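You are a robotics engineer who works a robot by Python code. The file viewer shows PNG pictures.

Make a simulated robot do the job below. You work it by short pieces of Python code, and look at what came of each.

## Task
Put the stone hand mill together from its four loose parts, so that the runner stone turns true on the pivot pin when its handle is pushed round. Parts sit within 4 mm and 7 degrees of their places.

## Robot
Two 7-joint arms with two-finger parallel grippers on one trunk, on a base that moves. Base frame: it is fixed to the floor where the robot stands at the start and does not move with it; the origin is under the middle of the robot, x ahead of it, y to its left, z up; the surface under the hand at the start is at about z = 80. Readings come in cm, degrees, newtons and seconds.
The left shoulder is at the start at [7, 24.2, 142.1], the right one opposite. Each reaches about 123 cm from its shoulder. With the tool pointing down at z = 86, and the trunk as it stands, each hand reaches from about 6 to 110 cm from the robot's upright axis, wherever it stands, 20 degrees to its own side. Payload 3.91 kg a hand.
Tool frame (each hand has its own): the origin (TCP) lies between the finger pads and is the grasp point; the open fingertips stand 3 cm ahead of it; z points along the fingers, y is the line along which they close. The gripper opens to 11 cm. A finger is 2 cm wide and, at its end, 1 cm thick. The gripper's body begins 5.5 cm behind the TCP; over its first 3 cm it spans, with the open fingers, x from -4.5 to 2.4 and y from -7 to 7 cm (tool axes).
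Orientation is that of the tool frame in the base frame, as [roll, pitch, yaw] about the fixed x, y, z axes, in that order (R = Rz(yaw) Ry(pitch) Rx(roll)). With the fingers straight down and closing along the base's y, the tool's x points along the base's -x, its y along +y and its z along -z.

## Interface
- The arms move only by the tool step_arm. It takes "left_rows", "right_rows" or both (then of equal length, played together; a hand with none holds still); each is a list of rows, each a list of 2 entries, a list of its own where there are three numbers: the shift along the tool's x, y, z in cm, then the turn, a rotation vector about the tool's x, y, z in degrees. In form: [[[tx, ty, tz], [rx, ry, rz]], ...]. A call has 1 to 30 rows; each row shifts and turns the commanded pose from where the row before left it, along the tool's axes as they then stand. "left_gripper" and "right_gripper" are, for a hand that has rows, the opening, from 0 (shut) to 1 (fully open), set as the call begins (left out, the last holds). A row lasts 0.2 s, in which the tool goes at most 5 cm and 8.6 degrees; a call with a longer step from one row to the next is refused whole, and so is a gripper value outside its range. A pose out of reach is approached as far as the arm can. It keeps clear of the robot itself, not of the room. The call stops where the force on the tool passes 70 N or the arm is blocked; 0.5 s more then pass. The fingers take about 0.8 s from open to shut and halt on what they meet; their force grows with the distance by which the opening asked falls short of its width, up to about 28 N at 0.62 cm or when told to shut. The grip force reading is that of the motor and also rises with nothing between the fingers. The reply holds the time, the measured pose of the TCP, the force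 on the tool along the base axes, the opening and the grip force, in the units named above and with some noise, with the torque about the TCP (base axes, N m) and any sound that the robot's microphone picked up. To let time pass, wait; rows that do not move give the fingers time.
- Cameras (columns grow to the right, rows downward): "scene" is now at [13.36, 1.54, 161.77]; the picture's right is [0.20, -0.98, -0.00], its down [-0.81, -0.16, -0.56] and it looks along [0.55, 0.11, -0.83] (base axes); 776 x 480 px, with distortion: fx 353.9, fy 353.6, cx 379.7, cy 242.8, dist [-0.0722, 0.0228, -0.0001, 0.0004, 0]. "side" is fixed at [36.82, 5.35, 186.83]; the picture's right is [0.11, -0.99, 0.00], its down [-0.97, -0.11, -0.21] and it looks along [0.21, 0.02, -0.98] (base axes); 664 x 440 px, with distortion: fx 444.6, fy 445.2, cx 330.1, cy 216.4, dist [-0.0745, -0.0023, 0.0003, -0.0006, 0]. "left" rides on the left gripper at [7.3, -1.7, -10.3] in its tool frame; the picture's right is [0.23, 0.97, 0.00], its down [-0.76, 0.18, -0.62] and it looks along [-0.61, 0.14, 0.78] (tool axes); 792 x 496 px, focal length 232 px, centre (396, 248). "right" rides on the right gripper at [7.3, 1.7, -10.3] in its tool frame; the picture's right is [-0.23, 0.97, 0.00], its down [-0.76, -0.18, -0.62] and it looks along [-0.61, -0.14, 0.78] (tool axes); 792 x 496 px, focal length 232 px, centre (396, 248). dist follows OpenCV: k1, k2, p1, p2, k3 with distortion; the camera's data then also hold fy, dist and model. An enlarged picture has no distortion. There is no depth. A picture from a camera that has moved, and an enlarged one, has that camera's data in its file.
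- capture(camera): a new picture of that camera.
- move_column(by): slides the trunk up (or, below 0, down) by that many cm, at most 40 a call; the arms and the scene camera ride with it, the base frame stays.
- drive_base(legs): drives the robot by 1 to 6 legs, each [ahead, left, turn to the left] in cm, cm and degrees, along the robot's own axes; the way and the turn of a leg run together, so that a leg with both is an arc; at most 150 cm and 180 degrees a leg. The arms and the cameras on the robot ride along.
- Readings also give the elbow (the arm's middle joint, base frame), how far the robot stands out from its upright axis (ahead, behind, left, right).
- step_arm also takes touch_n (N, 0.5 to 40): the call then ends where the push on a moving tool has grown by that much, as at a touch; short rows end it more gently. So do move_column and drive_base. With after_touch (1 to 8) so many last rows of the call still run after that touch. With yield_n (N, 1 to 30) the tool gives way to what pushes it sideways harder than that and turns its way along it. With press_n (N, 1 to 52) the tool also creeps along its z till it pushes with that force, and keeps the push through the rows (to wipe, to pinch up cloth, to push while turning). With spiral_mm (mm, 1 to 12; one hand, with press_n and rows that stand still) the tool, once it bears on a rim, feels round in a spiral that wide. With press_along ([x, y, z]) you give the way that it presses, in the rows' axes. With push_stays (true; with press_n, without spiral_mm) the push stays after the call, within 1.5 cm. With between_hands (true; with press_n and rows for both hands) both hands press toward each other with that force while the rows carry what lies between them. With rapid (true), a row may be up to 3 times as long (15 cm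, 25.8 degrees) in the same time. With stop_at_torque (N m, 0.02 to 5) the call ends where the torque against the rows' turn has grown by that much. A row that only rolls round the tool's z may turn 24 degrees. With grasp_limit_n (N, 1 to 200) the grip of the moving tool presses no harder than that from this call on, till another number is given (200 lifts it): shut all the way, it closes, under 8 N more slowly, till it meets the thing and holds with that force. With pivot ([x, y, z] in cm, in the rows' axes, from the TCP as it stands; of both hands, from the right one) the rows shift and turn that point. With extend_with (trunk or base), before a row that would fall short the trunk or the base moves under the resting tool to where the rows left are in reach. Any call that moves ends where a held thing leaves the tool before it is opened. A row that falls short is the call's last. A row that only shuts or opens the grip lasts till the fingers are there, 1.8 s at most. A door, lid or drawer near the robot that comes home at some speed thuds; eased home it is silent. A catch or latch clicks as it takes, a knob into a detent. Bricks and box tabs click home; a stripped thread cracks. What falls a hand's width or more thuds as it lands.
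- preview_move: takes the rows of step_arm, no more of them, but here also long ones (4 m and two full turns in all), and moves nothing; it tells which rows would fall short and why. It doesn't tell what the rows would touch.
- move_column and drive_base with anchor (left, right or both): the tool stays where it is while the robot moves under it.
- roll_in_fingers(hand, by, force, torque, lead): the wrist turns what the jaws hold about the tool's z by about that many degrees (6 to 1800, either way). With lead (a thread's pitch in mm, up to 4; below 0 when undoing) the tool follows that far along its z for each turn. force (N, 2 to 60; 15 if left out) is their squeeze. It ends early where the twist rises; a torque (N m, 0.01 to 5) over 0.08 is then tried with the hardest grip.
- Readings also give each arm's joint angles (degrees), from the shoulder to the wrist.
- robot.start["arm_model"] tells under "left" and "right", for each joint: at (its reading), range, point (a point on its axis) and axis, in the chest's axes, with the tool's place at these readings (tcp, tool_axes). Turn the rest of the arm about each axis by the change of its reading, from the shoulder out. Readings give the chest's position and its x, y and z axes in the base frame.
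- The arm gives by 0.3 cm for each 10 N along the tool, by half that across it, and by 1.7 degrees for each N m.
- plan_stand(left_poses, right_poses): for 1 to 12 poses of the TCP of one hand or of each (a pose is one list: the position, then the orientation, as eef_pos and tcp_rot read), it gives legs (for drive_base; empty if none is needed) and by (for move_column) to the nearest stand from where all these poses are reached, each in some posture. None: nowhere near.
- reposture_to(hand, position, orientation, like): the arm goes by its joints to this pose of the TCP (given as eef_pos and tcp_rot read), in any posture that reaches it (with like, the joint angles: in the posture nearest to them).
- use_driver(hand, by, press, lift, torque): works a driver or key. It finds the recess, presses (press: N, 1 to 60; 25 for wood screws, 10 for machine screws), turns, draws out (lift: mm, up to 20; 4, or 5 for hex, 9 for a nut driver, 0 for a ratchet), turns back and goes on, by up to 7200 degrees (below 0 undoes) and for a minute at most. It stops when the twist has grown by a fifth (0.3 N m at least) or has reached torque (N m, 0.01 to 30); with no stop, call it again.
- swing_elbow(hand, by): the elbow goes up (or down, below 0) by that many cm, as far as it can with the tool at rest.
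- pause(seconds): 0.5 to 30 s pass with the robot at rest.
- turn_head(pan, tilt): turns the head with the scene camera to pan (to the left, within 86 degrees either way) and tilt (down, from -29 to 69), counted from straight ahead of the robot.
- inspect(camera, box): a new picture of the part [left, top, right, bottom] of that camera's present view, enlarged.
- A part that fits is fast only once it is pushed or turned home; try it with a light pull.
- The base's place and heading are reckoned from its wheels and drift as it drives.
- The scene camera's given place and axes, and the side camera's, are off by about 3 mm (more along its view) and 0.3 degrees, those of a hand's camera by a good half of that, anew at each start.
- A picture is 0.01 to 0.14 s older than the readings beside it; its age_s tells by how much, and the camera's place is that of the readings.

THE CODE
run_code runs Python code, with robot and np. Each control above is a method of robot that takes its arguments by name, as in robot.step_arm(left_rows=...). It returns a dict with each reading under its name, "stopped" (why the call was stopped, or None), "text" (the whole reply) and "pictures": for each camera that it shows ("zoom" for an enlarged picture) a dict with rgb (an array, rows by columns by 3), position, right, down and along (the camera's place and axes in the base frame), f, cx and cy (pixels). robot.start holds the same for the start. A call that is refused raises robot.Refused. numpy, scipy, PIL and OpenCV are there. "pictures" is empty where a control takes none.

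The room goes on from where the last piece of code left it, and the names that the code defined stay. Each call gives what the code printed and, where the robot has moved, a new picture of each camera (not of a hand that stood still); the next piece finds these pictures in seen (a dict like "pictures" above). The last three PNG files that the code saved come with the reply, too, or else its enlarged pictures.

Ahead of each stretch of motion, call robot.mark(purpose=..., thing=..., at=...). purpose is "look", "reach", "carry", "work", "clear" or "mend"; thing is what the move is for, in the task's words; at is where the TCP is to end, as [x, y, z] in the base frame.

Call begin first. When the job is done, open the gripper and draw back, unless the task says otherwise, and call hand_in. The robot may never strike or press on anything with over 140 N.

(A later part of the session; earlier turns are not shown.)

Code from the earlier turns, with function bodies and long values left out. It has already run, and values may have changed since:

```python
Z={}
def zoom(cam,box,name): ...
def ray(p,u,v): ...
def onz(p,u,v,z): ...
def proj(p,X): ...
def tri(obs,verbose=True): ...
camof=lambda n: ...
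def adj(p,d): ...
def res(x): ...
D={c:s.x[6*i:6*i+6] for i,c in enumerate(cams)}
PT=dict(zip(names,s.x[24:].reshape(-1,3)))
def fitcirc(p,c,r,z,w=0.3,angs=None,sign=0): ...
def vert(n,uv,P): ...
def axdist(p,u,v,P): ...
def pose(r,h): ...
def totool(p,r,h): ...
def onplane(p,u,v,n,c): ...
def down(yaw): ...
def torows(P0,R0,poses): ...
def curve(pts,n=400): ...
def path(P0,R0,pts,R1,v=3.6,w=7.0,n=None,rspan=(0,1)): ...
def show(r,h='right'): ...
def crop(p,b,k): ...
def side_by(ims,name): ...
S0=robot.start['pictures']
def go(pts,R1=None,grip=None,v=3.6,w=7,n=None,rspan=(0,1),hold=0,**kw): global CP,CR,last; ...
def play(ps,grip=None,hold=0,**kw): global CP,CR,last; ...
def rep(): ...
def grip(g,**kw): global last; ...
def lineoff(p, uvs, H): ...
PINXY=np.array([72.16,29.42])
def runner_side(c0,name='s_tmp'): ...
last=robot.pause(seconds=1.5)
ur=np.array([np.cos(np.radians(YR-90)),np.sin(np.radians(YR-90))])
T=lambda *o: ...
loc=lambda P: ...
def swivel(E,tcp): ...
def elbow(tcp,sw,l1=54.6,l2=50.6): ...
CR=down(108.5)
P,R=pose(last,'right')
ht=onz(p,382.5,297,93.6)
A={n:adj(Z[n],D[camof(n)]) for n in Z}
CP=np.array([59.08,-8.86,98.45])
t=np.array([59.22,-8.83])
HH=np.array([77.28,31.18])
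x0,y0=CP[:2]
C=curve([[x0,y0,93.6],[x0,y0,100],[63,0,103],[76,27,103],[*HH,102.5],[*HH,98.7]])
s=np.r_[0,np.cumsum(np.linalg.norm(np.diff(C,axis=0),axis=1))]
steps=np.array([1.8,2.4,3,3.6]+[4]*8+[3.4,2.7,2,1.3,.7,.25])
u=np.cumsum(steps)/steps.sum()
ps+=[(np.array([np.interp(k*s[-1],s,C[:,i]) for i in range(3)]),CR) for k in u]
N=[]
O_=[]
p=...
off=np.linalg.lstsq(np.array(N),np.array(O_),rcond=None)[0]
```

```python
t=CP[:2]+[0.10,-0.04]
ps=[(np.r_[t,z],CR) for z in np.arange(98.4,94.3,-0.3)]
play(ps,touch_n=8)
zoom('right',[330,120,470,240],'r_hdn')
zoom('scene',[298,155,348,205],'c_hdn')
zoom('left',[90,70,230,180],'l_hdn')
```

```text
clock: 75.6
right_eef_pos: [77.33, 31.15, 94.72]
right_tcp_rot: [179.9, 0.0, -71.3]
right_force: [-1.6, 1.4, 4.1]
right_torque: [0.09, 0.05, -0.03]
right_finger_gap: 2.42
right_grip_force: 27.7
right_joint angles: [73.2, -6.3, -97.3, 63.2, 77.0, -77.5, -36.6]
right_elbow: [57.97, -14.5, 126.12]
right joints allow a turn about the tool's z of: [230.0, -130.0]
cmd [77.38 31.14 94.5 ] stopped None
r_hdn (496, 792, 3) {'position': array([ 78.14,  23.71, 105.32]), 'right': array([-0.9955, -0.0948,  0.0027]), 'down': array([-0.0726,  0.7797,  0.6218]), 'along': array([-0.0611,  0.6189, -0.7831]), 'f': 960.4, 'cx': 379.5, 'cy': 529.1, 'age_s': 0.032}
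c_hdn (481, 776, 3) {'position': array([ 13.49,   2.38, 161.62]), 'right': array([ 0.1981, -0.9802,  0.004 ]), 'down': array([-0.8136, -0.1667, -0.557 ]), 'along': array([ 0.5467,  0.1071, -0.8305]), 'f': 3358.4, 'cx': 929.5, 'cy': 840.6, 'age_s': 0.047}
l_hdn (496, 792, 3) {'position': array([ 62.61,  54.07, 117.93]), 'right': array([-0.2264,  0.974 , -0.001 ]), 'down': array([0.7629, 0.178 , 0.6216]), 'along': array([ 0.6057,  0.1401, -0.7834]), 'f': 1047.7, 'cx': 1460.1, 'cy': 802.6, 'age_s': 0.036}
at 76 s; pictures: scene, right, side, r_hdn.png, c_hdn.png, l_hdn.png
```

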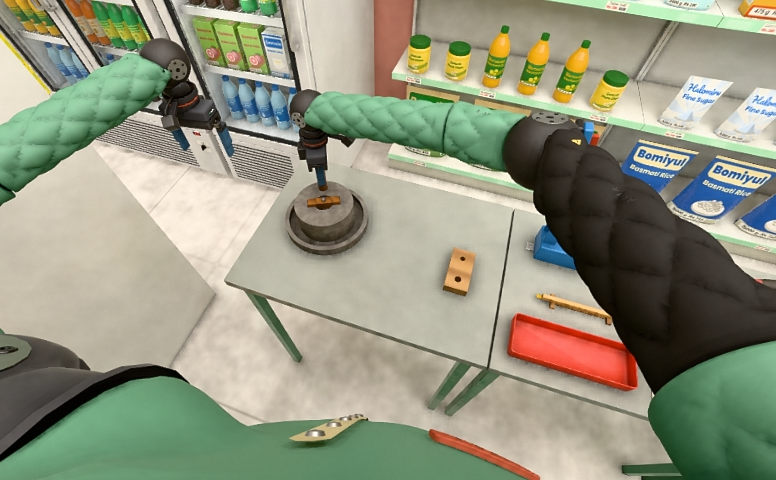

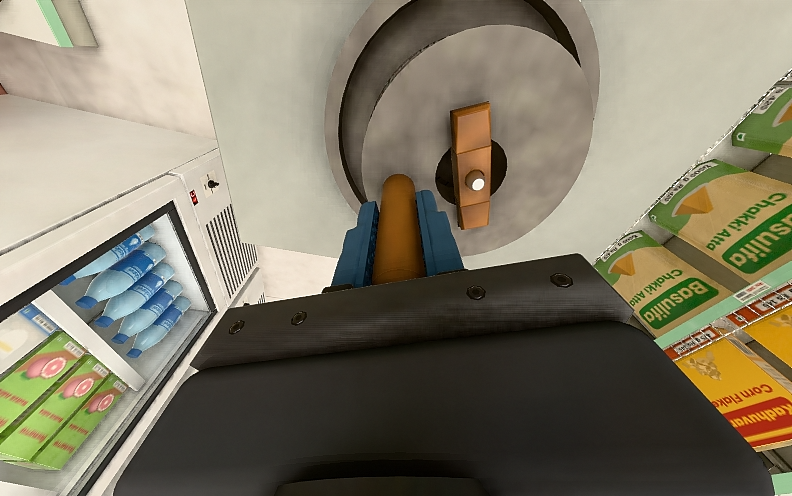

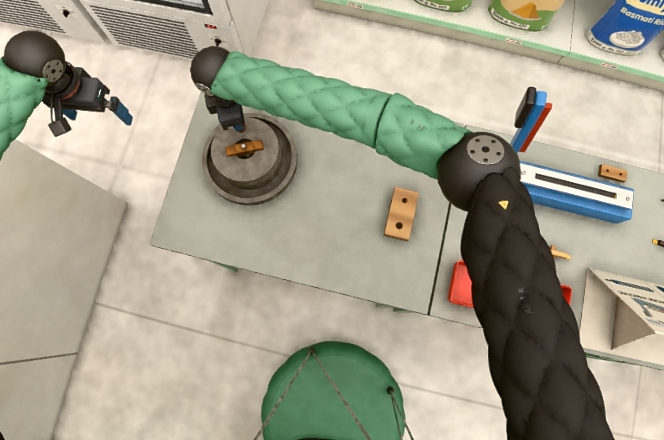

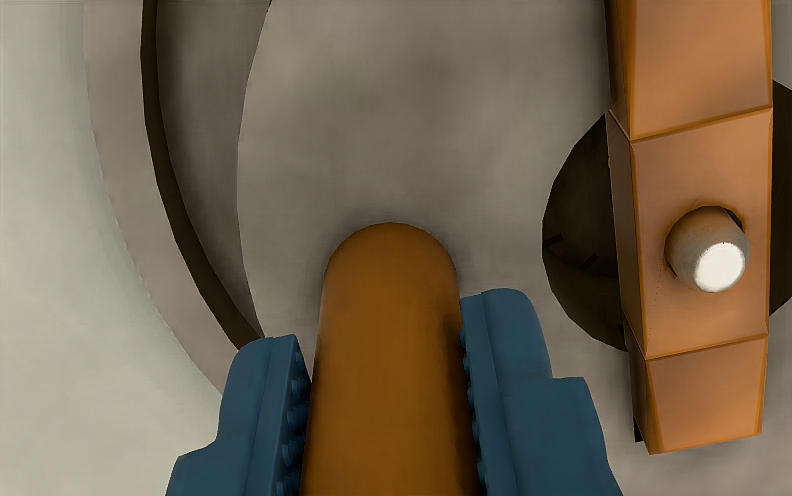

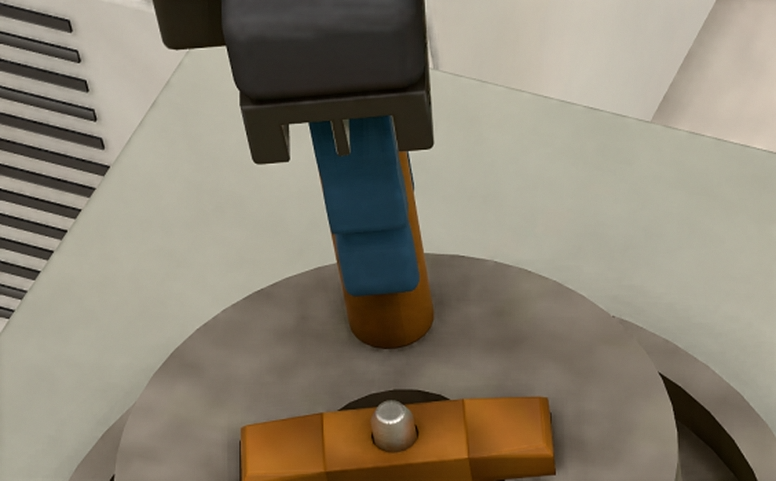

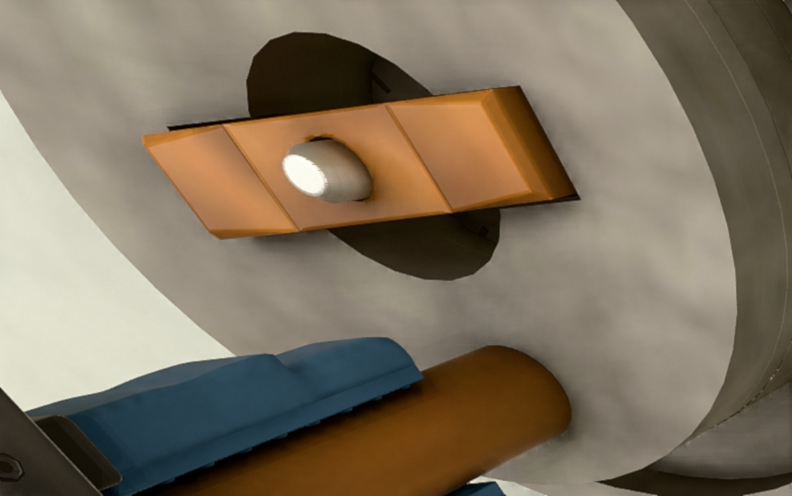

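```python
p=Z['c_hdn'];Hc=onz(Z['c_hhov'],390,316,88.63)
print('shoulder',fitcirc(p,Hc,1.22,88.63,w=.3,angs=np.arange(130,280,6)),'socket',Hc)
MC=np.array([72.19,29.44]);a0=np.arctan2(*(CP[:2]-MC)[::-1]);R0=np.linalg.norm(CP[:2]-MC);print(np.degrees(a0),R0)
RH=5.39
def arc(degs,z=94.58): return [(np.r_[MC+RH*np.array([np.cos(a0+np.radians(d)),np.sin(a0+np.radians(d))]),z],CR) for d in degs]
print(robot.preview_move(right_rows=torows(CP,CR,arc(np.arange(15,361,15))))['text'])
ps=arc(np.r_[2,5.5,np.arange(10,91,5)])
robot.mark(purpose='work',thing='handle: push the runner stone round',at=[float(v) for v in ps[-1][0]])
play(ps,touch_n=28)
def mill(tag):
    zoom('side',[195,100,305,210],'s_'+tag);zoom('scene',[275,150,375,255],'c_'+tag);zoom('left',[0,0,300,200],'l_'+tag)
    for n in('s_','c_','l_'): A[n+tag]=adj(Z[n+tag],D[camof(n)])
mill('q1')
print('runner',fitcirc(A['s_q1'],MC,7.97,88.63,angs=np.arange(130,300,4)),fitcirc(A['c_q1'],MC,7.97,88.63,angs=np.arange(120,340,4)))
```

```text
shoulder (array([76.42, 30.84]), np.float64(1.236), 0.001) socket [76.3765169  30.83623805 88.63      ]
18.136363213454757 5.461327677405923
every row is in reach
clock: 79.9
right_eef_pos: [70.98, 34.72, 94.87]
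right_tcp_rot: [-178.1, 0.4, -71.3]
right_force: [12.9, 10.0, -1.3]
right_torque: [0.58, -0.63, 0.13]
right_finger_gap: 2.42
right_grip_force: 27.7
right_joint angles: [72.6, -7.1, -98.5, 70.6, 73.5, -76.8, -27.8]
right_elbow: [57.72, -13.87, 125.8]
right joints allow a turn about the tool's z of: [210.0, -140.0]
cmd [70.51 34.56 94.58] stopped None
s_q1 (441, 664, 3) {'position': array([ 36.82,   5.35, 186.83]), 'right': array([ 0.1131, -0.9936,  0.    ]), 'down': array([-0.9704, -0.1104, -0.2146]), 'along': array([ 0.2132,  0.0243, -0.9767]), 'f': 1759.4, 'cx': 652.1, 'cy': 465.6, 'age_s': 0.041}
c_q1 (481, 776, 3) {'position': array([ 13.72,   2.54, 161.65]), 'right': array([ 0.1982, -0.9801,  0.0047]), 'down': array([-0.8144, -0.1673, -0.5557]), 'along': array([ 0.5454,  0.1063, -0.8314]), 'f': 1603.5, 'cx': 638.4, 'cy': 425.3, 'age_s': 0.027}
l_q1 (496, 792, 3) {'position': array([ 62.6 ,  54.1 , 117.92]), 'right': array([-0.2264,  0.974 , -0.0012]), 'down': array([0.7629, 0.1781, 0.6216]), 'along': array([ 0.6057,  0.1399, -0.7834]), 'f': 576.2, 'cx': 982.1, 'cy': 615.0, 'age_s': 0.05}
runner (array([72.46, 29.93]), np.float64(8.446), 0.138) (array([72.27, 29.78]), np.float64(8.156), 0.116)
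at 80 s; pictures: scene, right, side, s_q1.png, c_q1.png, l_q1.png
```

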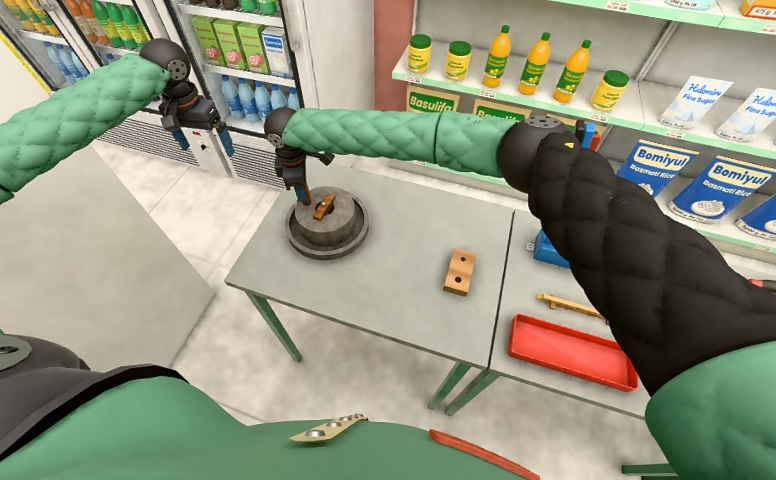

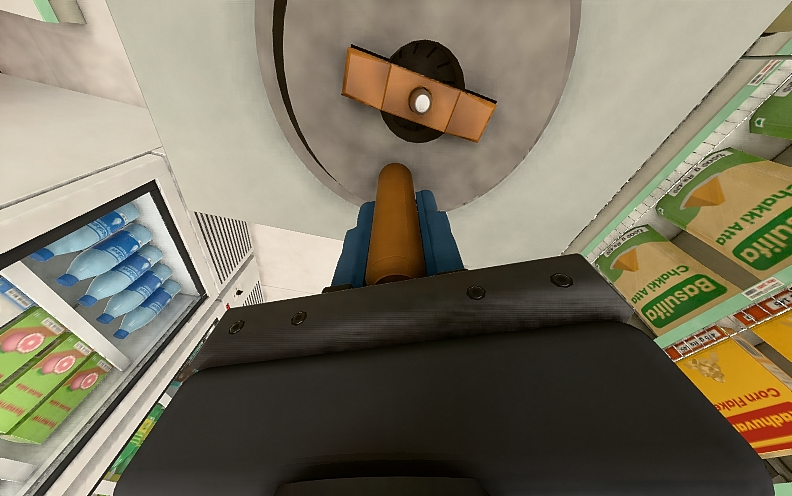

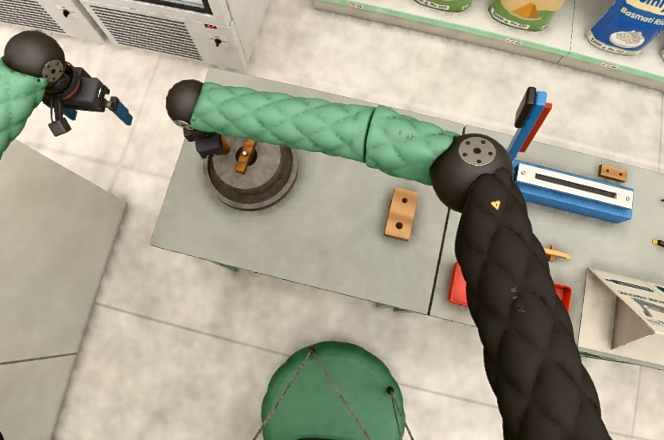

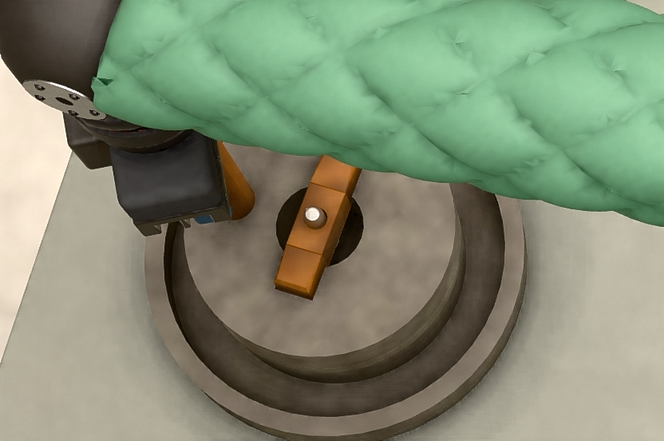

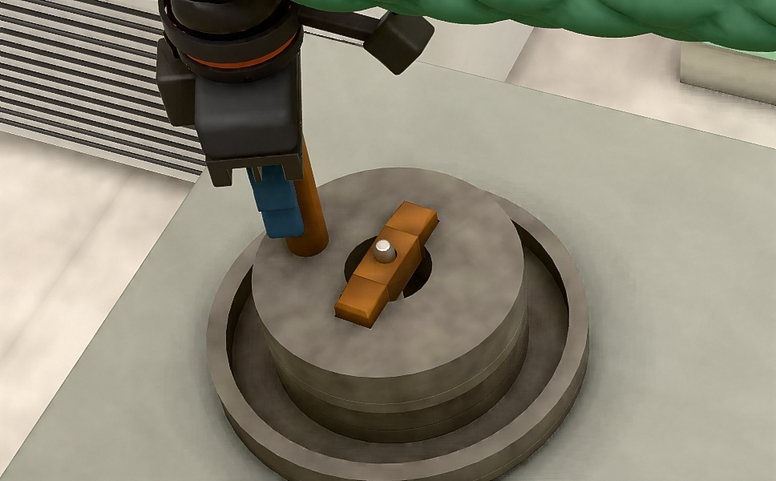

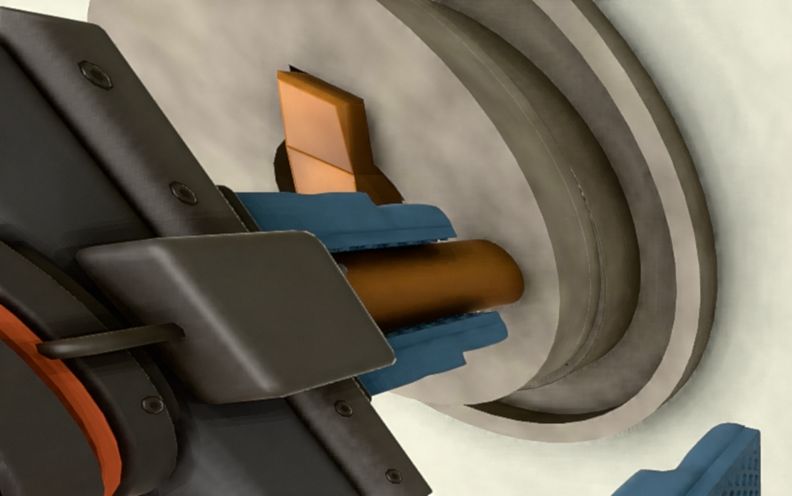

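```python
pt=T(('s_q1',313,214),('c_q1',383,245));print('pin top',pt)
c=pt[0]
print('runner side',fitcirc(A['s_q1'],c,7.97,88.63,w=.4,angs=np.arange(130,280,4)),'scene',fitcirc(A['c_q1'],c,7.97,88.63,w=.4,angs=np.arange(120,370,4)))
# rim of the bed's trough, at the start and now
for n in('s_bed','c_bed'): print(n,fitcirc(A[n],PT['bedhole'],11.5,83.6,w=.45))
print('now',fitcirc(A['s_q1'],c,11.5,83.6,w=.45,angs=np.arange(110,280,4)),fitcirc(A['c_q1'],c,11.5,83.6,w=.45,angs=np.arange(110,300,4)))
p=seen['right'];P,R=pose(last,'right')
print('pin (hand cam)',onz(p,422.5,103,90.5))
e=[onz(p,*uv,89.55) for uv in[(392,64),(383,110),(462,91),(445,133)]];d=e[2]+e[3]-e[0]-e[1];print('rynd dir',np.degrees(np.arctan2(d[1],d[0])),np.mean(e,0))
hs=fitcirc(A['c_q1'],onz(A['c_q1'],308,243,88.63),1.23,88.63,w=.3,angs=np.arange(130,280,6));print('handle foot',hs,'in tool',R.inv().apply(np.r_[hs[0],88.63]-P))
zoom('right',[300,20,520,300],'r_q1')
```

```text
pin top (array([70.34, 28.78, 90.82]), [0.01, 0.01])
runner side (array([70.45, 28.83]), np.float64(7.977), 0.002) scene (array([70.52, 28.85]), np.float64(7.987), 0.012)
s_bed (array([72.07, 29.35]), np.float64(11.704), 0.015)
c_bed (array([71.93, 29.32]), np.float64(11.695), 0.01)
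now (array([70.63, 28.88]), np.float64(11.689), 0.012) (array([70.51, 28.86]), np.float64(11.698), 0.001)
pin (hand cam) [70.19612106 28.92773536 90.5       ]
rynd dir 168.32895447137736 [70.22318151 28.95384782 89.55      ]
handle foot (array([71.5 , 34.11]), np.float64(1.207), 0.002) in tool [ 0.78806195 -0.09010121  6.24106883]
r_q1 (496, 792, 3) {'position': array([ 71.36,  27.13, 105.17]), 'right': array([-0.9947, -0.0983, -0.0305]), 'down': array([-0.0953,  0.7674,  0.634 ]), 'along': array([-0.039 ,  0.6336, -0.7727]), 'f': 411.6, 'cx': 371.2, 'cy': 403.9, 'age_s': 0.046}
at 80 s; pictures: r_q1.png
```

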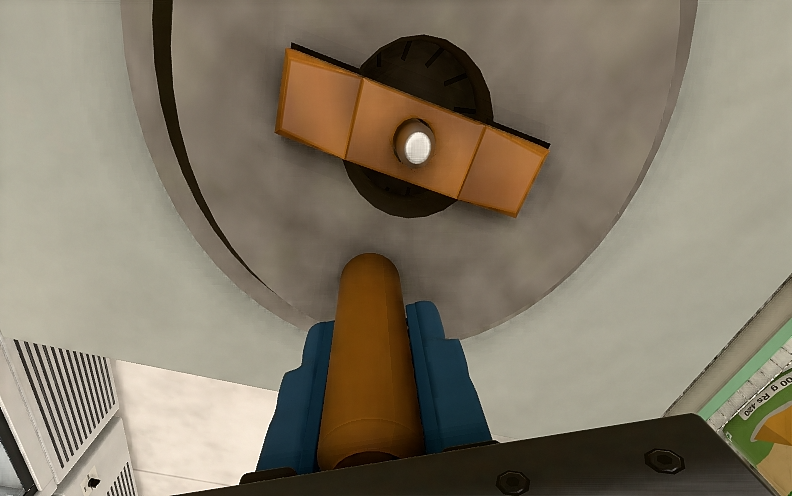

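```python
robot.mark(purpose='clear',thing='handle',at=[63,14,109])
grip(0.62)
x0,y0=CP[:2]
ps=[(np.array([x0,y0,94.58+d]),CR) for d in (0.4,1.3,2.8,4.8,7.2,9.8)]
C=curve([[x0,y0,104.38],[x0,y0,109],[67,26,109.5],[63,14,109]])
s=np.r_[0,np.cumsum(np.linalg.norm(np.diff(C,axis=0),axis=1))]
steps=np.array([3,3.4,3.6,3.6,3.4,3,2.4,1.6,.8,.3]);u=np.cumsum(steps)/steps.sum()
ps+=[(np.array([np.interp(k*s[-1],s,C[:,i]) for i in range(3)]),CR) for k in u]
play(ps)
zoom('side',[195,100,305,215],'s_end');zoom('scene',[275,150,375,262],'c_end');zoom('left',[0,0,300,200],'l_end')
```

```text
clock: 82.5
right_eef_pos: [71.11, 34.72, 94.85]
right_tcp_rot: [-178.6, 1.0, -71.6]
right_force: [-0.1, -0.1, 0.9]
right_mean force: [0.18, 0.64, -0.09]
right_torque: [-0.01, -0.01, 0.03]
right_finger_gap: 6.78
right_grip_force: 0.1
right_joint angles: [72.4, -7.2, -98.1, 70.0, 73.9, -76.8, -28.3]
right_elbow: [57.51, -14.11, 125.19]
right joints allow a turn about the tool's z of: [210.0, -140.0]
cmd [70.51 34.56 94.58] stopped None
clock: 86.1
right_eef_pos: [62.93, 14.03, 109.16]
right_tcp_rot: [-179.7, -0.1, -71.5]
right_force: [0.5, -0.4, -0.6]
right_torque: [-0.02, 0.02, -0.01]
right_finger_gap: 6.78
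right_grip_force: 0.1
right_joint angles: [79.9, 16.9, -93.8, 107.3, 77.9, -86.2, -17.4]
right_elbow: [59.06, -36.33, 132.63]
right joints allow a turn about the tool's z of: [200.0, -150.0]
cmd [ 63.  14. 109.] stopped None
s_end (441, 664, 3) {'position': array([ 36.82,   5.35, 186.83]), 'right': array([ 0.1131, -0.9936,  0.    ]), 'down': array([-0.9704, -0.1104, -0.2146]), 'along': array([ 0.2132,  0.0243, -0.9767]), 'f': 1684.7, 'cx': 638.4, 'cy': 445.8, 'age_s': 0.044}
c_end (481, 776, 3) {'position': array([ 13.47,   2.1 , 161.75]), 'right': array([ 0.198 , -0.9802,  0.0023]), 'down': array([-0.8135, -0.1657, -0.5574]), 'along': array([ 0.5468,  0.1085, -0.8302]), 'f': 1502.6, 'cx': 622.7, 'cy': 398.6, 'age_s': 0.03}
l_end (496, 792, 3) {'position': array([ 62.63,  54.08, 117.92]), 'right': array([-0.2264,  0.974 , -0.0012]), 'down': array([0.763 , 0.1781, 0.6214]), 'along': array([ 0.6055,  0.1398, -0.7835]), 'f': 576.2, 'cx': 982.1, 'cy': 615.0, 'age_s': 0.053}
at 86 s; pictures: scene, right, side, s_end.png, c_end.png, l_end.png
```

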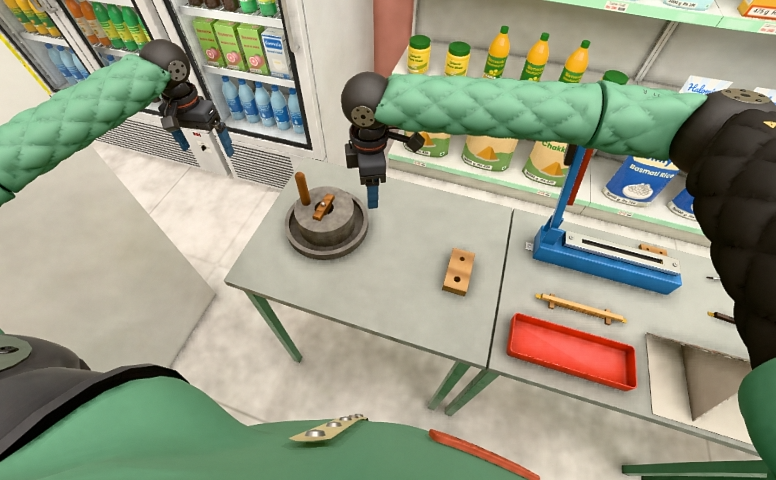

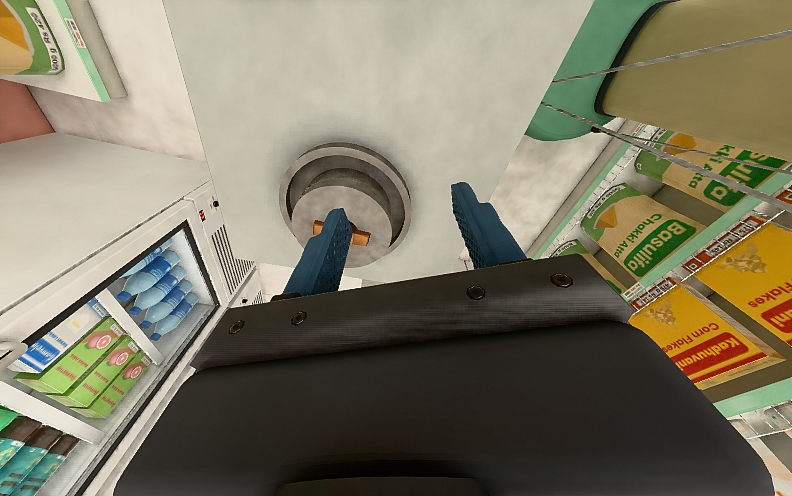

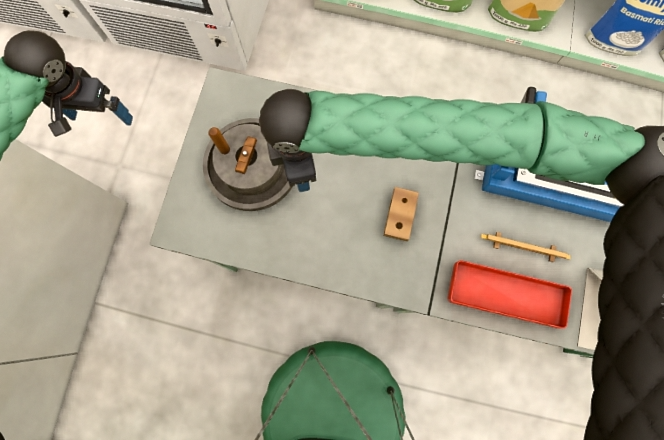

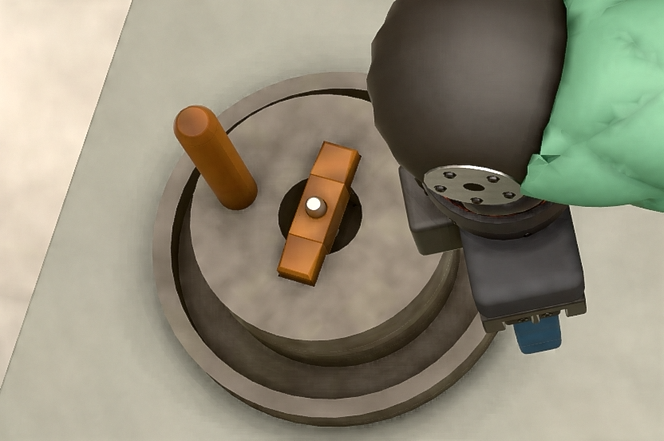

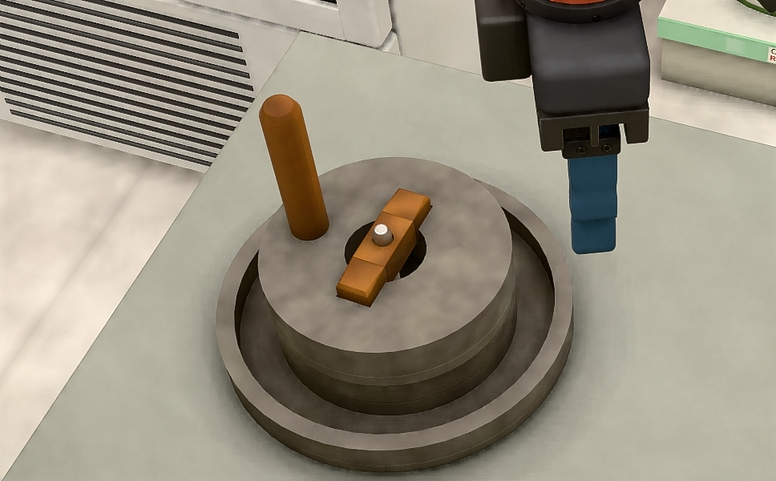

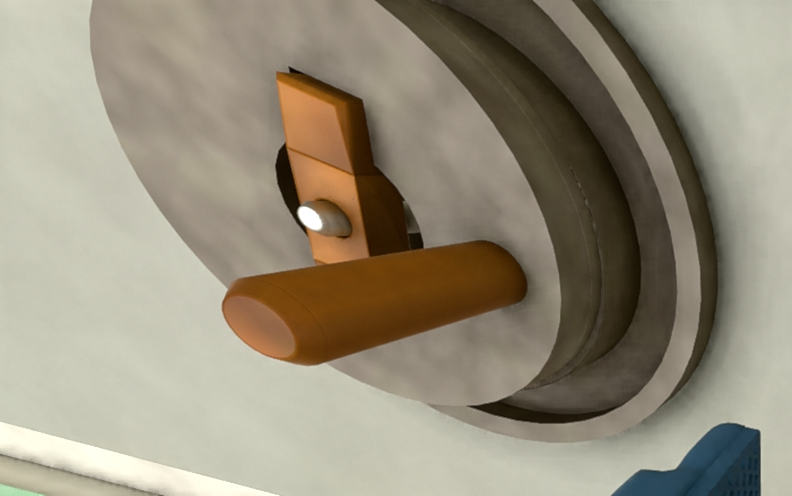

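```python
for n in('s_end','c_end','l_end'): A[n]=adj(Z[n],D[camof(n)])
pt=T(('s_end',313.5,204.5),('c_end',381,230),('l_end',309,216.5));print('pin top',pt)
ht=T(('s_end',191.5,121.5),('c_end',280,105),('l_end',259,326));print('handle top',ht)
for nm,o in(('rynd j1',[('s_end',288.5,234.5),('c_end',352,258),('l_end',357.5,175)]),('rynd j2',[('s_end',324,243),('c_end',385.5,267),('l_end',287,147)]),('rynd j3',[('s_end',310.5,173.5),('c_end',382,211)]),('rynd j4',[('s_end',345.5,183),('c_end',414,220)])):
    o2=list(o)
    print(nm,T(*o2))
c=pt[0]
for n,an in(('s_end',np.r_[75:260:4]),('c_end',np.r_[110:390:4]),('l_end',np.r_[20:130:4,200:330:4])):
    print(n,'runner',fitcirc(A[n],c,7.97,88.63,w=.3,angs=an))
for n,ref,an in(('s_end','s_bed',np.r_[60:220:4]),('c_end','c_bed',np.r_[100:290:4])):
    r0=fitcirc(A[ref],PT['bedhole'],11.7,83.6,w=.25,angs=an);r1=fitcirc(A[n],c,11.7,83.6,w=.35,angs=an)
    print(n,'bed centre now',np.array([72.19,29.44])+r1[0]-r0[0],r0,r1)
hf=fitcirc(A['c_end'],onz(A['c_end'],310,227,88.63),1.23,88.63,w=.3,angs=np.arange(130,280,6));print('handle foot',hf)
hl=fitcirc(A['l_end'],hf[0],1.23,88.63,w=.25,angs=np.arange(40,180,6));print('handle foot (left cam)',hl)
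print('handle lean deg',np.degrees(np.arctan(np.linalg.norm(ht[0][:2]-hf[0])/(ht[0][2]-88.63))))
side_by([crop(S0['side'],(140,60,664,380),1),crop(seen['side'],(140,60,664,380),1)],'cmp_end.png')
```

```text
pin top (array([70.42, 28.82, 90.71]), [0.01, 0.04, 0.03])
handle top (array([71.41, 34.08, 99.38]), [0.07, 0.12, 0.1])
rynd j1 (array([68.74, 30.32, 89.62]), [0.04, 0.04, 0.02])
rynd j2 (array([68.41, 28.08, 89.66]), [0.02, 0.05, 0.04])
rynd j3 (array([72.66, 29.51, 89.87]), [0.01, 0.01])
rynd j4 (array([72.26, 27.28, 89.97]), [0.01, 0.01])
s_end runner (array([70.51, 28.84]), np.float64(7.976), 0.009)
c_end runner (array([70.6 , 28.88]), np.float64(7.988), 0.01)
l_end runner (array([70.46, 28.73]), np.float64(7.977), 0.01)
s_end bed centre now [70.77 28.97] (array([72.08, 29.34]), np.float64(11.711), 0.008) (array([70.66, 28.87]), np.float64(11.711), 0.011)
c_end bed centre now [70.78 28.98] (array([71.92, 29.32]), np.float64(11.689), 0.008) (array([70.51, 28.86]), np.float64(11.687), 0.01)
handle foot (array([71.56, 34.19]), np.float64(1.225), 0.01)
handle foot (left cam) (array([71.42, 34.02]), np.float64(1.228), 0.002)
handle lean deg 0.9913086136440825
at 86 s; pictures: cmp_end.png
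```

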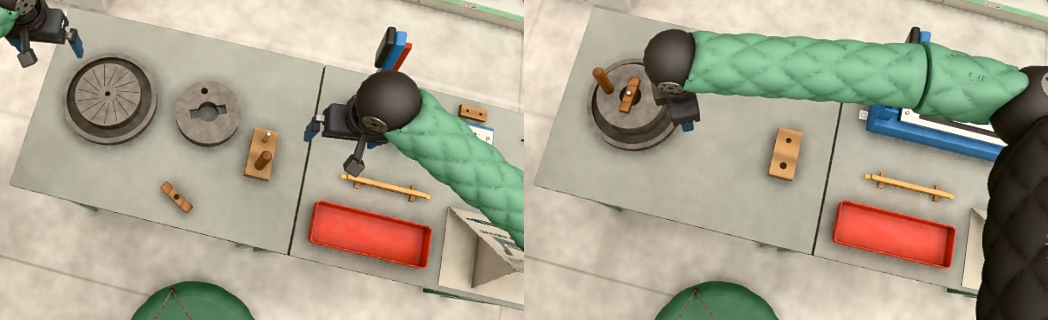

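```python
zoom('right',[265,130,425,280],'r_end');A['r_end']=Z['r_end']
zoom('left',[20,0,300,200],'l_end2')
for n in('s_bed','c_bed','l_bed'): print('start',n,fitcirc(A[n],PT['bedhole'],11.74,83.27,w=.25),fitcirc(A[n],PT['bedhole'],10.6,83.27,w=.3))
c=np.array([70.75,28.97])
for n,an,ar in(('s_end',np.r_[40:220:3],np.r_[75:260:3]),('c_end',np.r_[70:320:3],np.r_[110:390:3]),('l_end',np.r_[20:150:3],np.r_[20:130:3,200:330:3]),('r_end',np.r_[130:400:3],np.r_[130:400:3])):
    b=fitcirc(A[n],c,11.74,83.27,w=.3,angs=an);r=fitcirc(A[n],c-[.25,.13],7.97,88.63,w=.3,angs=ar)
    print(n,'bed',b,'runner',r,'offset',(r[0]-b[0]).round(2),np.linalg.norm(r[0]-b[0]).round(2))
# the same measure before the turn, as a check of the method
for n,an,ar in(('s_run3',np.r_[40:220:3],np.r_[75:260:3]),('c_run3',np.r_[70:230:3],np.r_[110:390:3]),('l_run3',np.r_[20:150:3],np.r_[20:130:3,200:330:3])):
    b=fitcirc(A[n],PINXY,11.74,83.27,w=.3,angs=an);r=fitcirc(A[n],PINXY,7.97,88.63,w=.3,angs=ar)
    print('before',n,'offset',(r[0]-b[0]).round(2))
zoom('scene',[295,205,355,250],'c_seam')
```

```text
r_end (496, 792, 3) {'position': array([ 63.52,   6.45, 119.54]), 'right': array([-0.9955, -0.0944, -0.0072]), 'down': array([-0.0784,  0.7777,  0.6238]), 'along': array([-0.0533,  0.6215, -0.7816]), 'f': 768.3, 'cx': 564.6, 'cy': 390.2, 'age_s': 0.049}
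l_end2 (496, 792, 3) {'position': array([ 62.63,  54.08, 117.92]), 'right': array([-0.2264,  0.974 , -0.0012]), 'down': array([0.763 , 0.1781, 0.6214]), 'along': array([ 0.6055,  0.1398, -0.7835]), 'f': 576.2, 'cx': 981.3, 'cy': 615.0, 'age_s': 0.053}
start s_bed (array([72.19, 29.43]), np.float64(11.743), 0.009) (array([72.19, 29.43]), np.float64(10.541), 0.009)
start c_bed (array([72.18, 29.44]), np.float64(11.742), 0.008) (array([72.18, 29.44]), np.float64(10.544), 0.009)
start l_bed (array([72.19, 29.4 ]), np.float64(11.718), 0.015) (array([72.18, 29.4 ]), np.float64(10.508), 0.009)
s_end bed (array([70.76, 28.95]), np.float64(11.743), 0.011) runner (array([70.51, 28.84]), np.float64(7.976), 0.01) offset [-0.25 -0.11] 0.27
c_end bed (array([70.75, 28.98]), np.float64(11.738), 0.01) runner (array([70.6 , 28.88]), np.float64(7.989), 0.01) offset [-0.15 -0.1 ] 0.18
l_end bed (array([70.73, 29.05]), np.float64(11.684), 0.01) runner (array([70.46, 28.73]), np.float64(7.974), 0.01) offset [-0.27 -0.32] 0.42
r_end bed (array([70.62, 28.66]), np.float64(11.659), 0.01) runner (array([70.34, 28.64]), np.float64(7.956), 0.01) offset [-0.28 -0.02] 0.28
before s_run3 offset [-0.01  0.13]
before c_run3 offset [0.09 0.14]
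before l_run3 offset [-0.01 -0.09]
c_seam (481, 776, 3) {'position': array([ 13.47,   2.1 , 161.75]), 'right': array([ 0.198 , -0.9802,  0.0023]), 'down': array([-0.8135, -0.1657, -0.5574]), 'along': array([ 0.5468,  0.1085, -0.8302]), 'f': 3765.2, 'cx': 972.1, 'cy': 404.1, 'age_s': 0.03}
at 86 s; pictures: r_end.png, l_end2.png, c_seam.png
```

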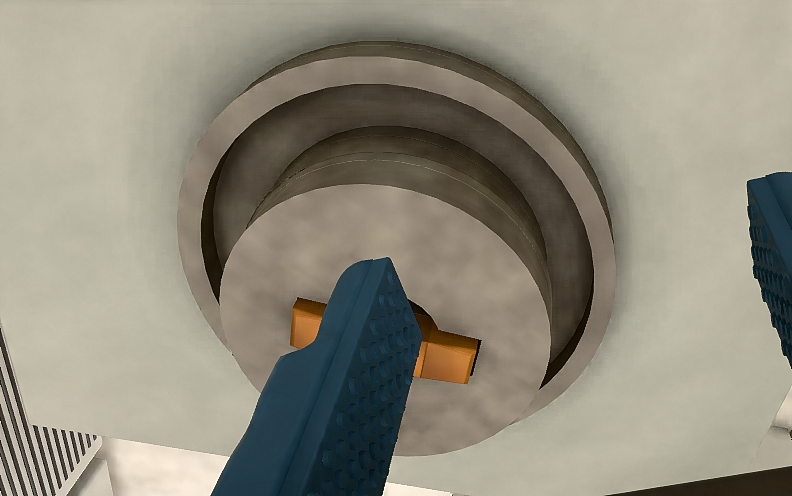

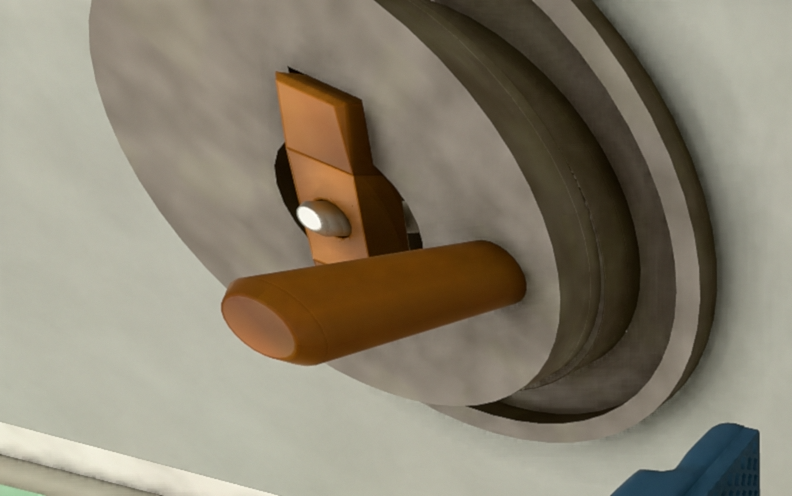

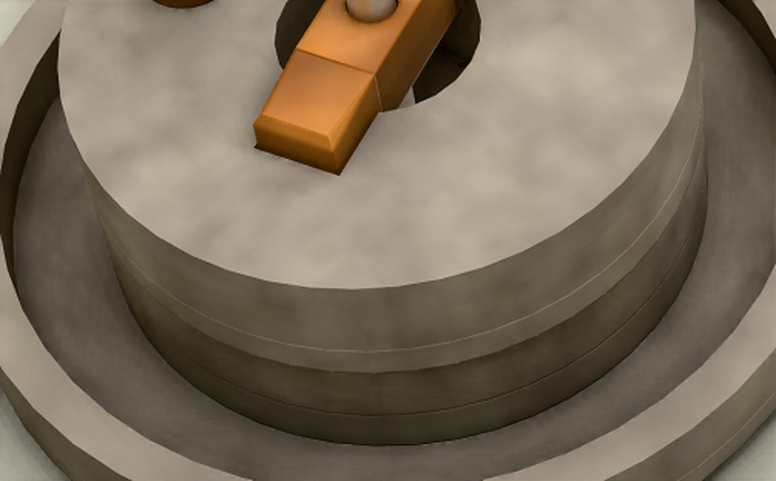

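```python
RCn=np.array([70.47,28.80]);un=np.array([np.cos(np.radians(29)),np.sin(np.radians(29))])
S_=RCn-un*(7.97+1.0+0.9)
robot.mark(purpose='mend',thing='runner stone: nudge back to centre',at=[float(S_[0]+1.4*un[0]),float(S_[1]+1.4*un[1]),89.2])
go([[62.2,21,104],[*S_,97],[*S_,89.2]],down(119),grip=0.0,v=3.2)
ps=[(np.r_[S_+un*d,89.2],CR) for d in np.arange(0.15,1.55,0.15)]
play(ps,touch_n=5)
def centre(tag):
    zoom('side',[195,100,305,215],'s_'+tag);zoom('scene',[275,150,375,262],'c_'+tag);zoom('left',[0,0,300,200],'l_'+tag)
    c=np.array([70.75,28.97])
    for k,an,ar in(('s_',np.r_[40:180:3],np.r_[90:180:3]),('c_',np.r_[70:170:3,250:320:3],np.r_[110:170:3,260:390:3]),('l_',np.r_[20:150:3],np.r_[20:130:3,230:330:3])):
        n=k+tag;A[n]=adj(Z[n],D[camof(n)])
        b=fitcirc(A[n],c,11.74,83.27,w=.3,angs=an);r=fitcirc(A[n],c-[.15,.08],7.97,88.76,w=.35,angs=ar)
        print(n,'bed',b,'runner',r,'offset',(r[0]-c).round(2))
centre('n0')
```

```text
clock: 88.4
right_eef_pos: [62.0, 23.99, 89.36]
right_tcp_rot: [179.9, -0.3, -61.3]
right_force: [-1.1, -1.3, 0.0]
right_torque: [-0.02, -0.04, 0.01]
right_finger_gap: 0.0
right_grip_force: 21.6
right_joint angles: [69.5, 4.2, -103.0, 89.2, 68.5, -76.1, -28.6]
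right_elbow: [57.63, -24.36, 122.44]
right joints allow a turn about the tool's z of: [240.0, -140.0]
cmd [61.84 24.01 89.2 ] stopped None
clock: 90.7
right_eef_pos: [62.96, 24.4, 89.29]
right_tcp_rot: [179.9, -0.3, -61.3]
right_force: [-1.3, -0.3, 0.4]
right_torque: [0.0, 0.01, 0.02]
right_finger_gap: 0.0
right_grip_force: 22.5
right_joint angles: [69.5, 3.7, -102.6, 87.7, 68.9, -76.1, -29.7]
right_elbow: [57.43, -24.05, 122.42]
right joints allow a turn about the tool's z of: [240.0, -140.0]
stopped in row 9 (right hand): the force on the tool changed by as much as was asked; the commanded pose now lies on the row's line, as far along as the tool got
cmd [62.96 24.4  89.29] stopped stopped in row 9 (right hand): the force on the tool changed by as much as was asked; the commanded pose now lies on the row's line, as far along as the tool got
s_n0 (441, 664, 3) {'position': array([ 36.82,   5.35, 186.83]), 'right': array([ 0.1131, -0.9936,  0.    ]), 'down': array([-0.9704, -0.1104, -0.2146]), 'along': array([ 0.2132,  0.0243, -0.9767]), 'f': 1684.7, 'cx': 638.4, 'cy': 445.8, 'age_s': 0.022}
c_n0 (481, 776, 3) {'position': array([ 13.46,   2.26, 161.78]), 'right': array([ 0.1981, -0.9802,  0.0033]), 'down': array([-0.8135, -0.1663, -0.5573]), 'along': array([ 0.5468,  0.1077, -0.8303]), 'f': 1502.6, 'cx': 622.7, 'cy': 398.6, 'age_s': 0.042}
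l_n0 (496, 792, 3) {'position': array([ 62.63,  54.08, 117.91]), 'right': array([-0.2265,  0.974 , -0.0012]), 'down': array([0.763 , 0.1782, 0.6215]), 'along': array([ 0.6056,  0.1399, -0.7835]), 'f': 576.2, 'cx': 982.1, 'cy': 615.0, 'age_s': 0.031}
s_n0 bed (array([70.76, 28.96]), np.float64(11.734), 0.019) runner (array([70.52, 28.79]), np.float64(8.0), 0.007) offset [-0.23 -0.18]
c_n0 bed (array([70.76, 28.97]), np.float64(11.742), 0.012) runner (array([70.59, 28.88]), np.float64(7.997), 0.036) offset [-0.16 -0.09]
l_n0 bed (array([70.73, 29.07]), np.float64(11.666), 0.01) runner (array([70.46, 28.86]), np.float64(7.94), 0.011) offset [-0.29 -0.11]
at 91 s; pictures: scene, right, side, s_n0.png, c_n0.png, l_n0.png
```

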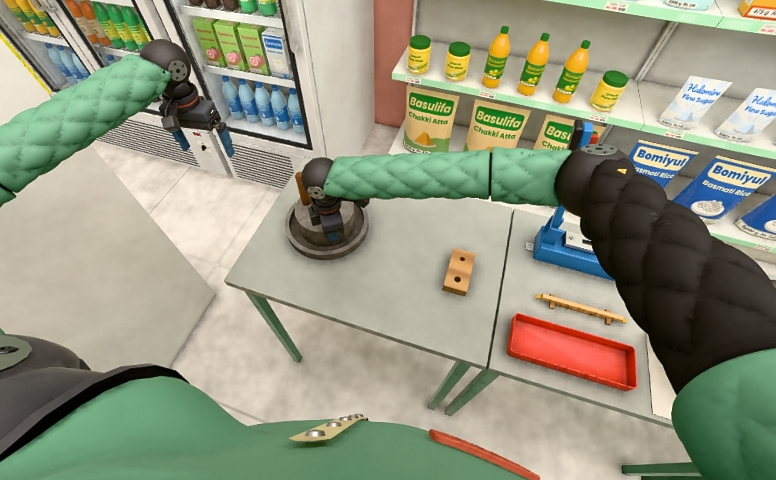

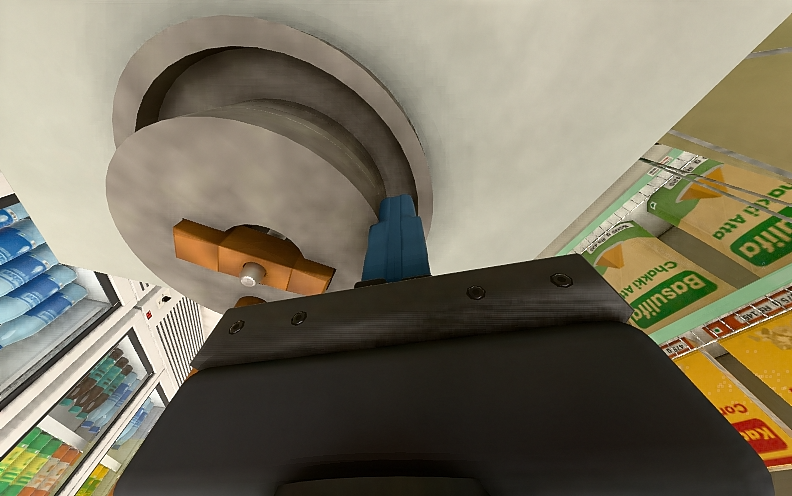

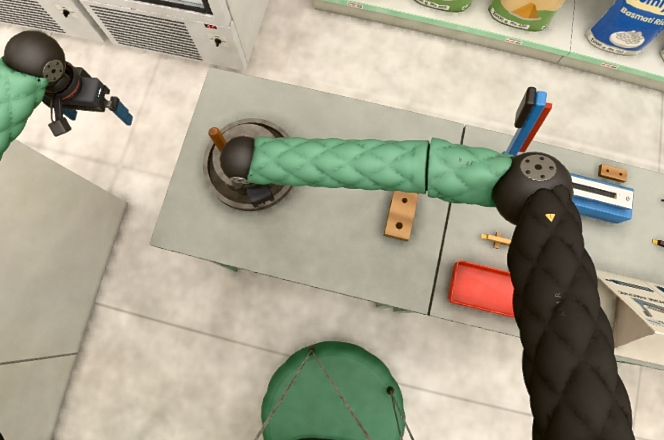

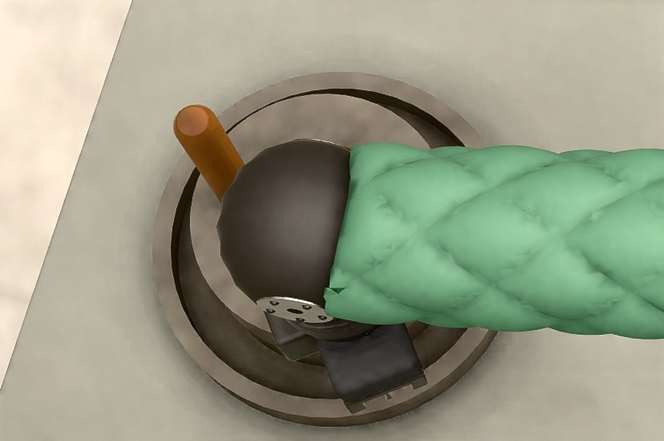

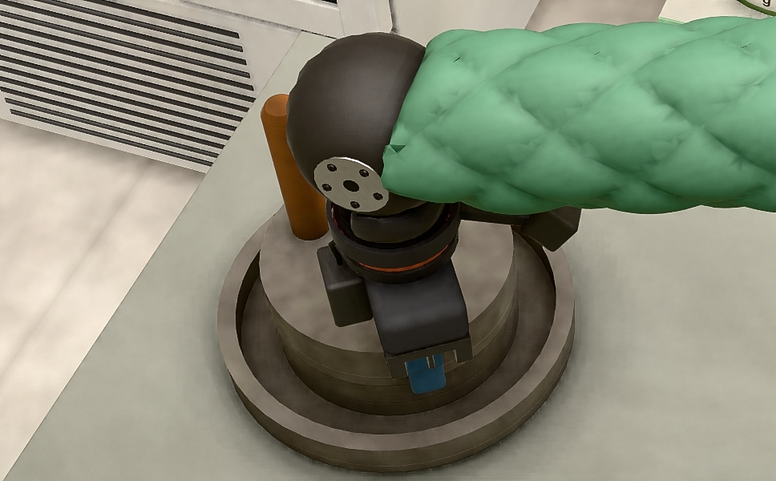

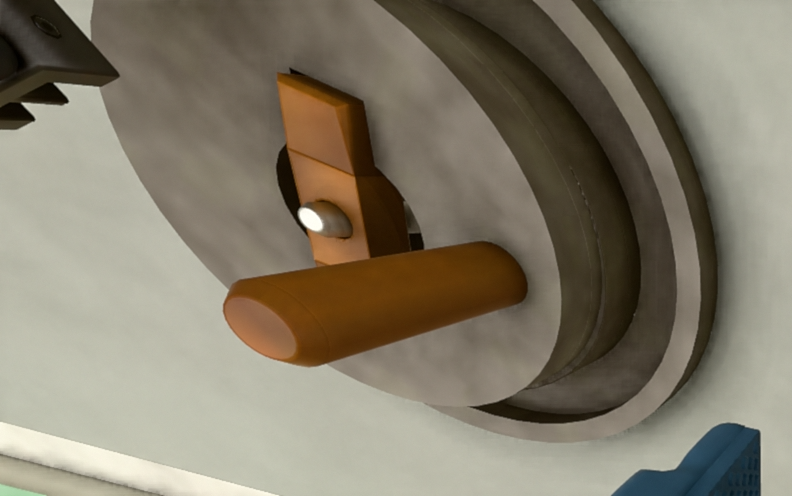

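```python
c0=CP.copy();CR=down(119)
ps=[(c0+np.r_[un*d,0],CR) for d in (0.1,0.2,0.3,0.38,0.45)]
play(ps,hold=2)
centre('n1')
```

```text
clock: 92.1
right_eef_pos: [63.21, 24.59, 89.28]
right_tcp_rot: [179.8, -0.3, -61.4]
right_force: [-6.1, -3.9, 1.4]
right_mean force: [-5.4, -4.33, 1.48]
right_torque: [-0.03, 0.09, -0.03]
right_finger_gap: 0.0
right_grip_force: 21.8
right_joint angles: [69.4, 3.4, -102.5, 87.1, 69.2, -76.2, -30.0]
right_elbow: [57.46, -23.94, 122.22]
right joints allow a turn about the tool's z of: [240.0, -140.0]
cmd [63.35 24.62 89.29] stopped None
s_n1 (441, 664, 3) {'position': array([ 36.82,   5.35, 186.83]), 'right': array([ 0.1131, -0.9936,  0.    ]), 'down': array([-0.9704, -0.1104, -0.2146]), 'along': array([ 0.2132,  0.0243, -0.9767]), 'f': 1684.7, 'cx': 638.4, 'cy': 445.8, 'age_s': 0.047}
c_n1 (481, 776, 3) {'position': array([ 13.34,   2.2 , 161.79]), 'right': array([ 0.1981, -0.9802,  0.0031]), 'down': array([-0.8131, -0.1661, -0.558 ]), 'along': array([ 0.5474,  0.108 , -0.8299]), 'f': 1502.6, 'cx': 622.7, 'cy': 398.6, 'age_s': 0.033}
l_n1 (496, 792, 3) {'position': array([ 62.59,  54.07, 117.95]), 'right': array([-0.2264,  0.974 , -0.0011]), 'down': array([0.7627, 0.1781, 0.6218]), 'along': array([ 0.6059,  0.14  , -0.7832]), 'f': 576.2, 'cx': 982.1, 'cy': 615.0, 'age_s': 0.056}
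s_n1 bed (array([70.76, 28.95]), np.float64(11.739), 0.013) runner (array([70.69, 28.97]), np.float64(7.976), 0.006) offset [-0.06  0.  ]
c_n1 bed (array([70.75, 28.98]), np.float64(11.744), 0.01) runner (array([70.74, 29.02]), np.float64(7.987), 0.022) offset [-0.01  0.05]
l_n1 bed (array([70.73, 29.05]), np.float64(11.687), 0.009) runner (array([70.64, 29.01]), np.float64(7.943), 0.011) offset [-0.11  0.04]
at 92 s; pictures: scene, side, s_n1.png, c_n1.png, l_n1.png
```

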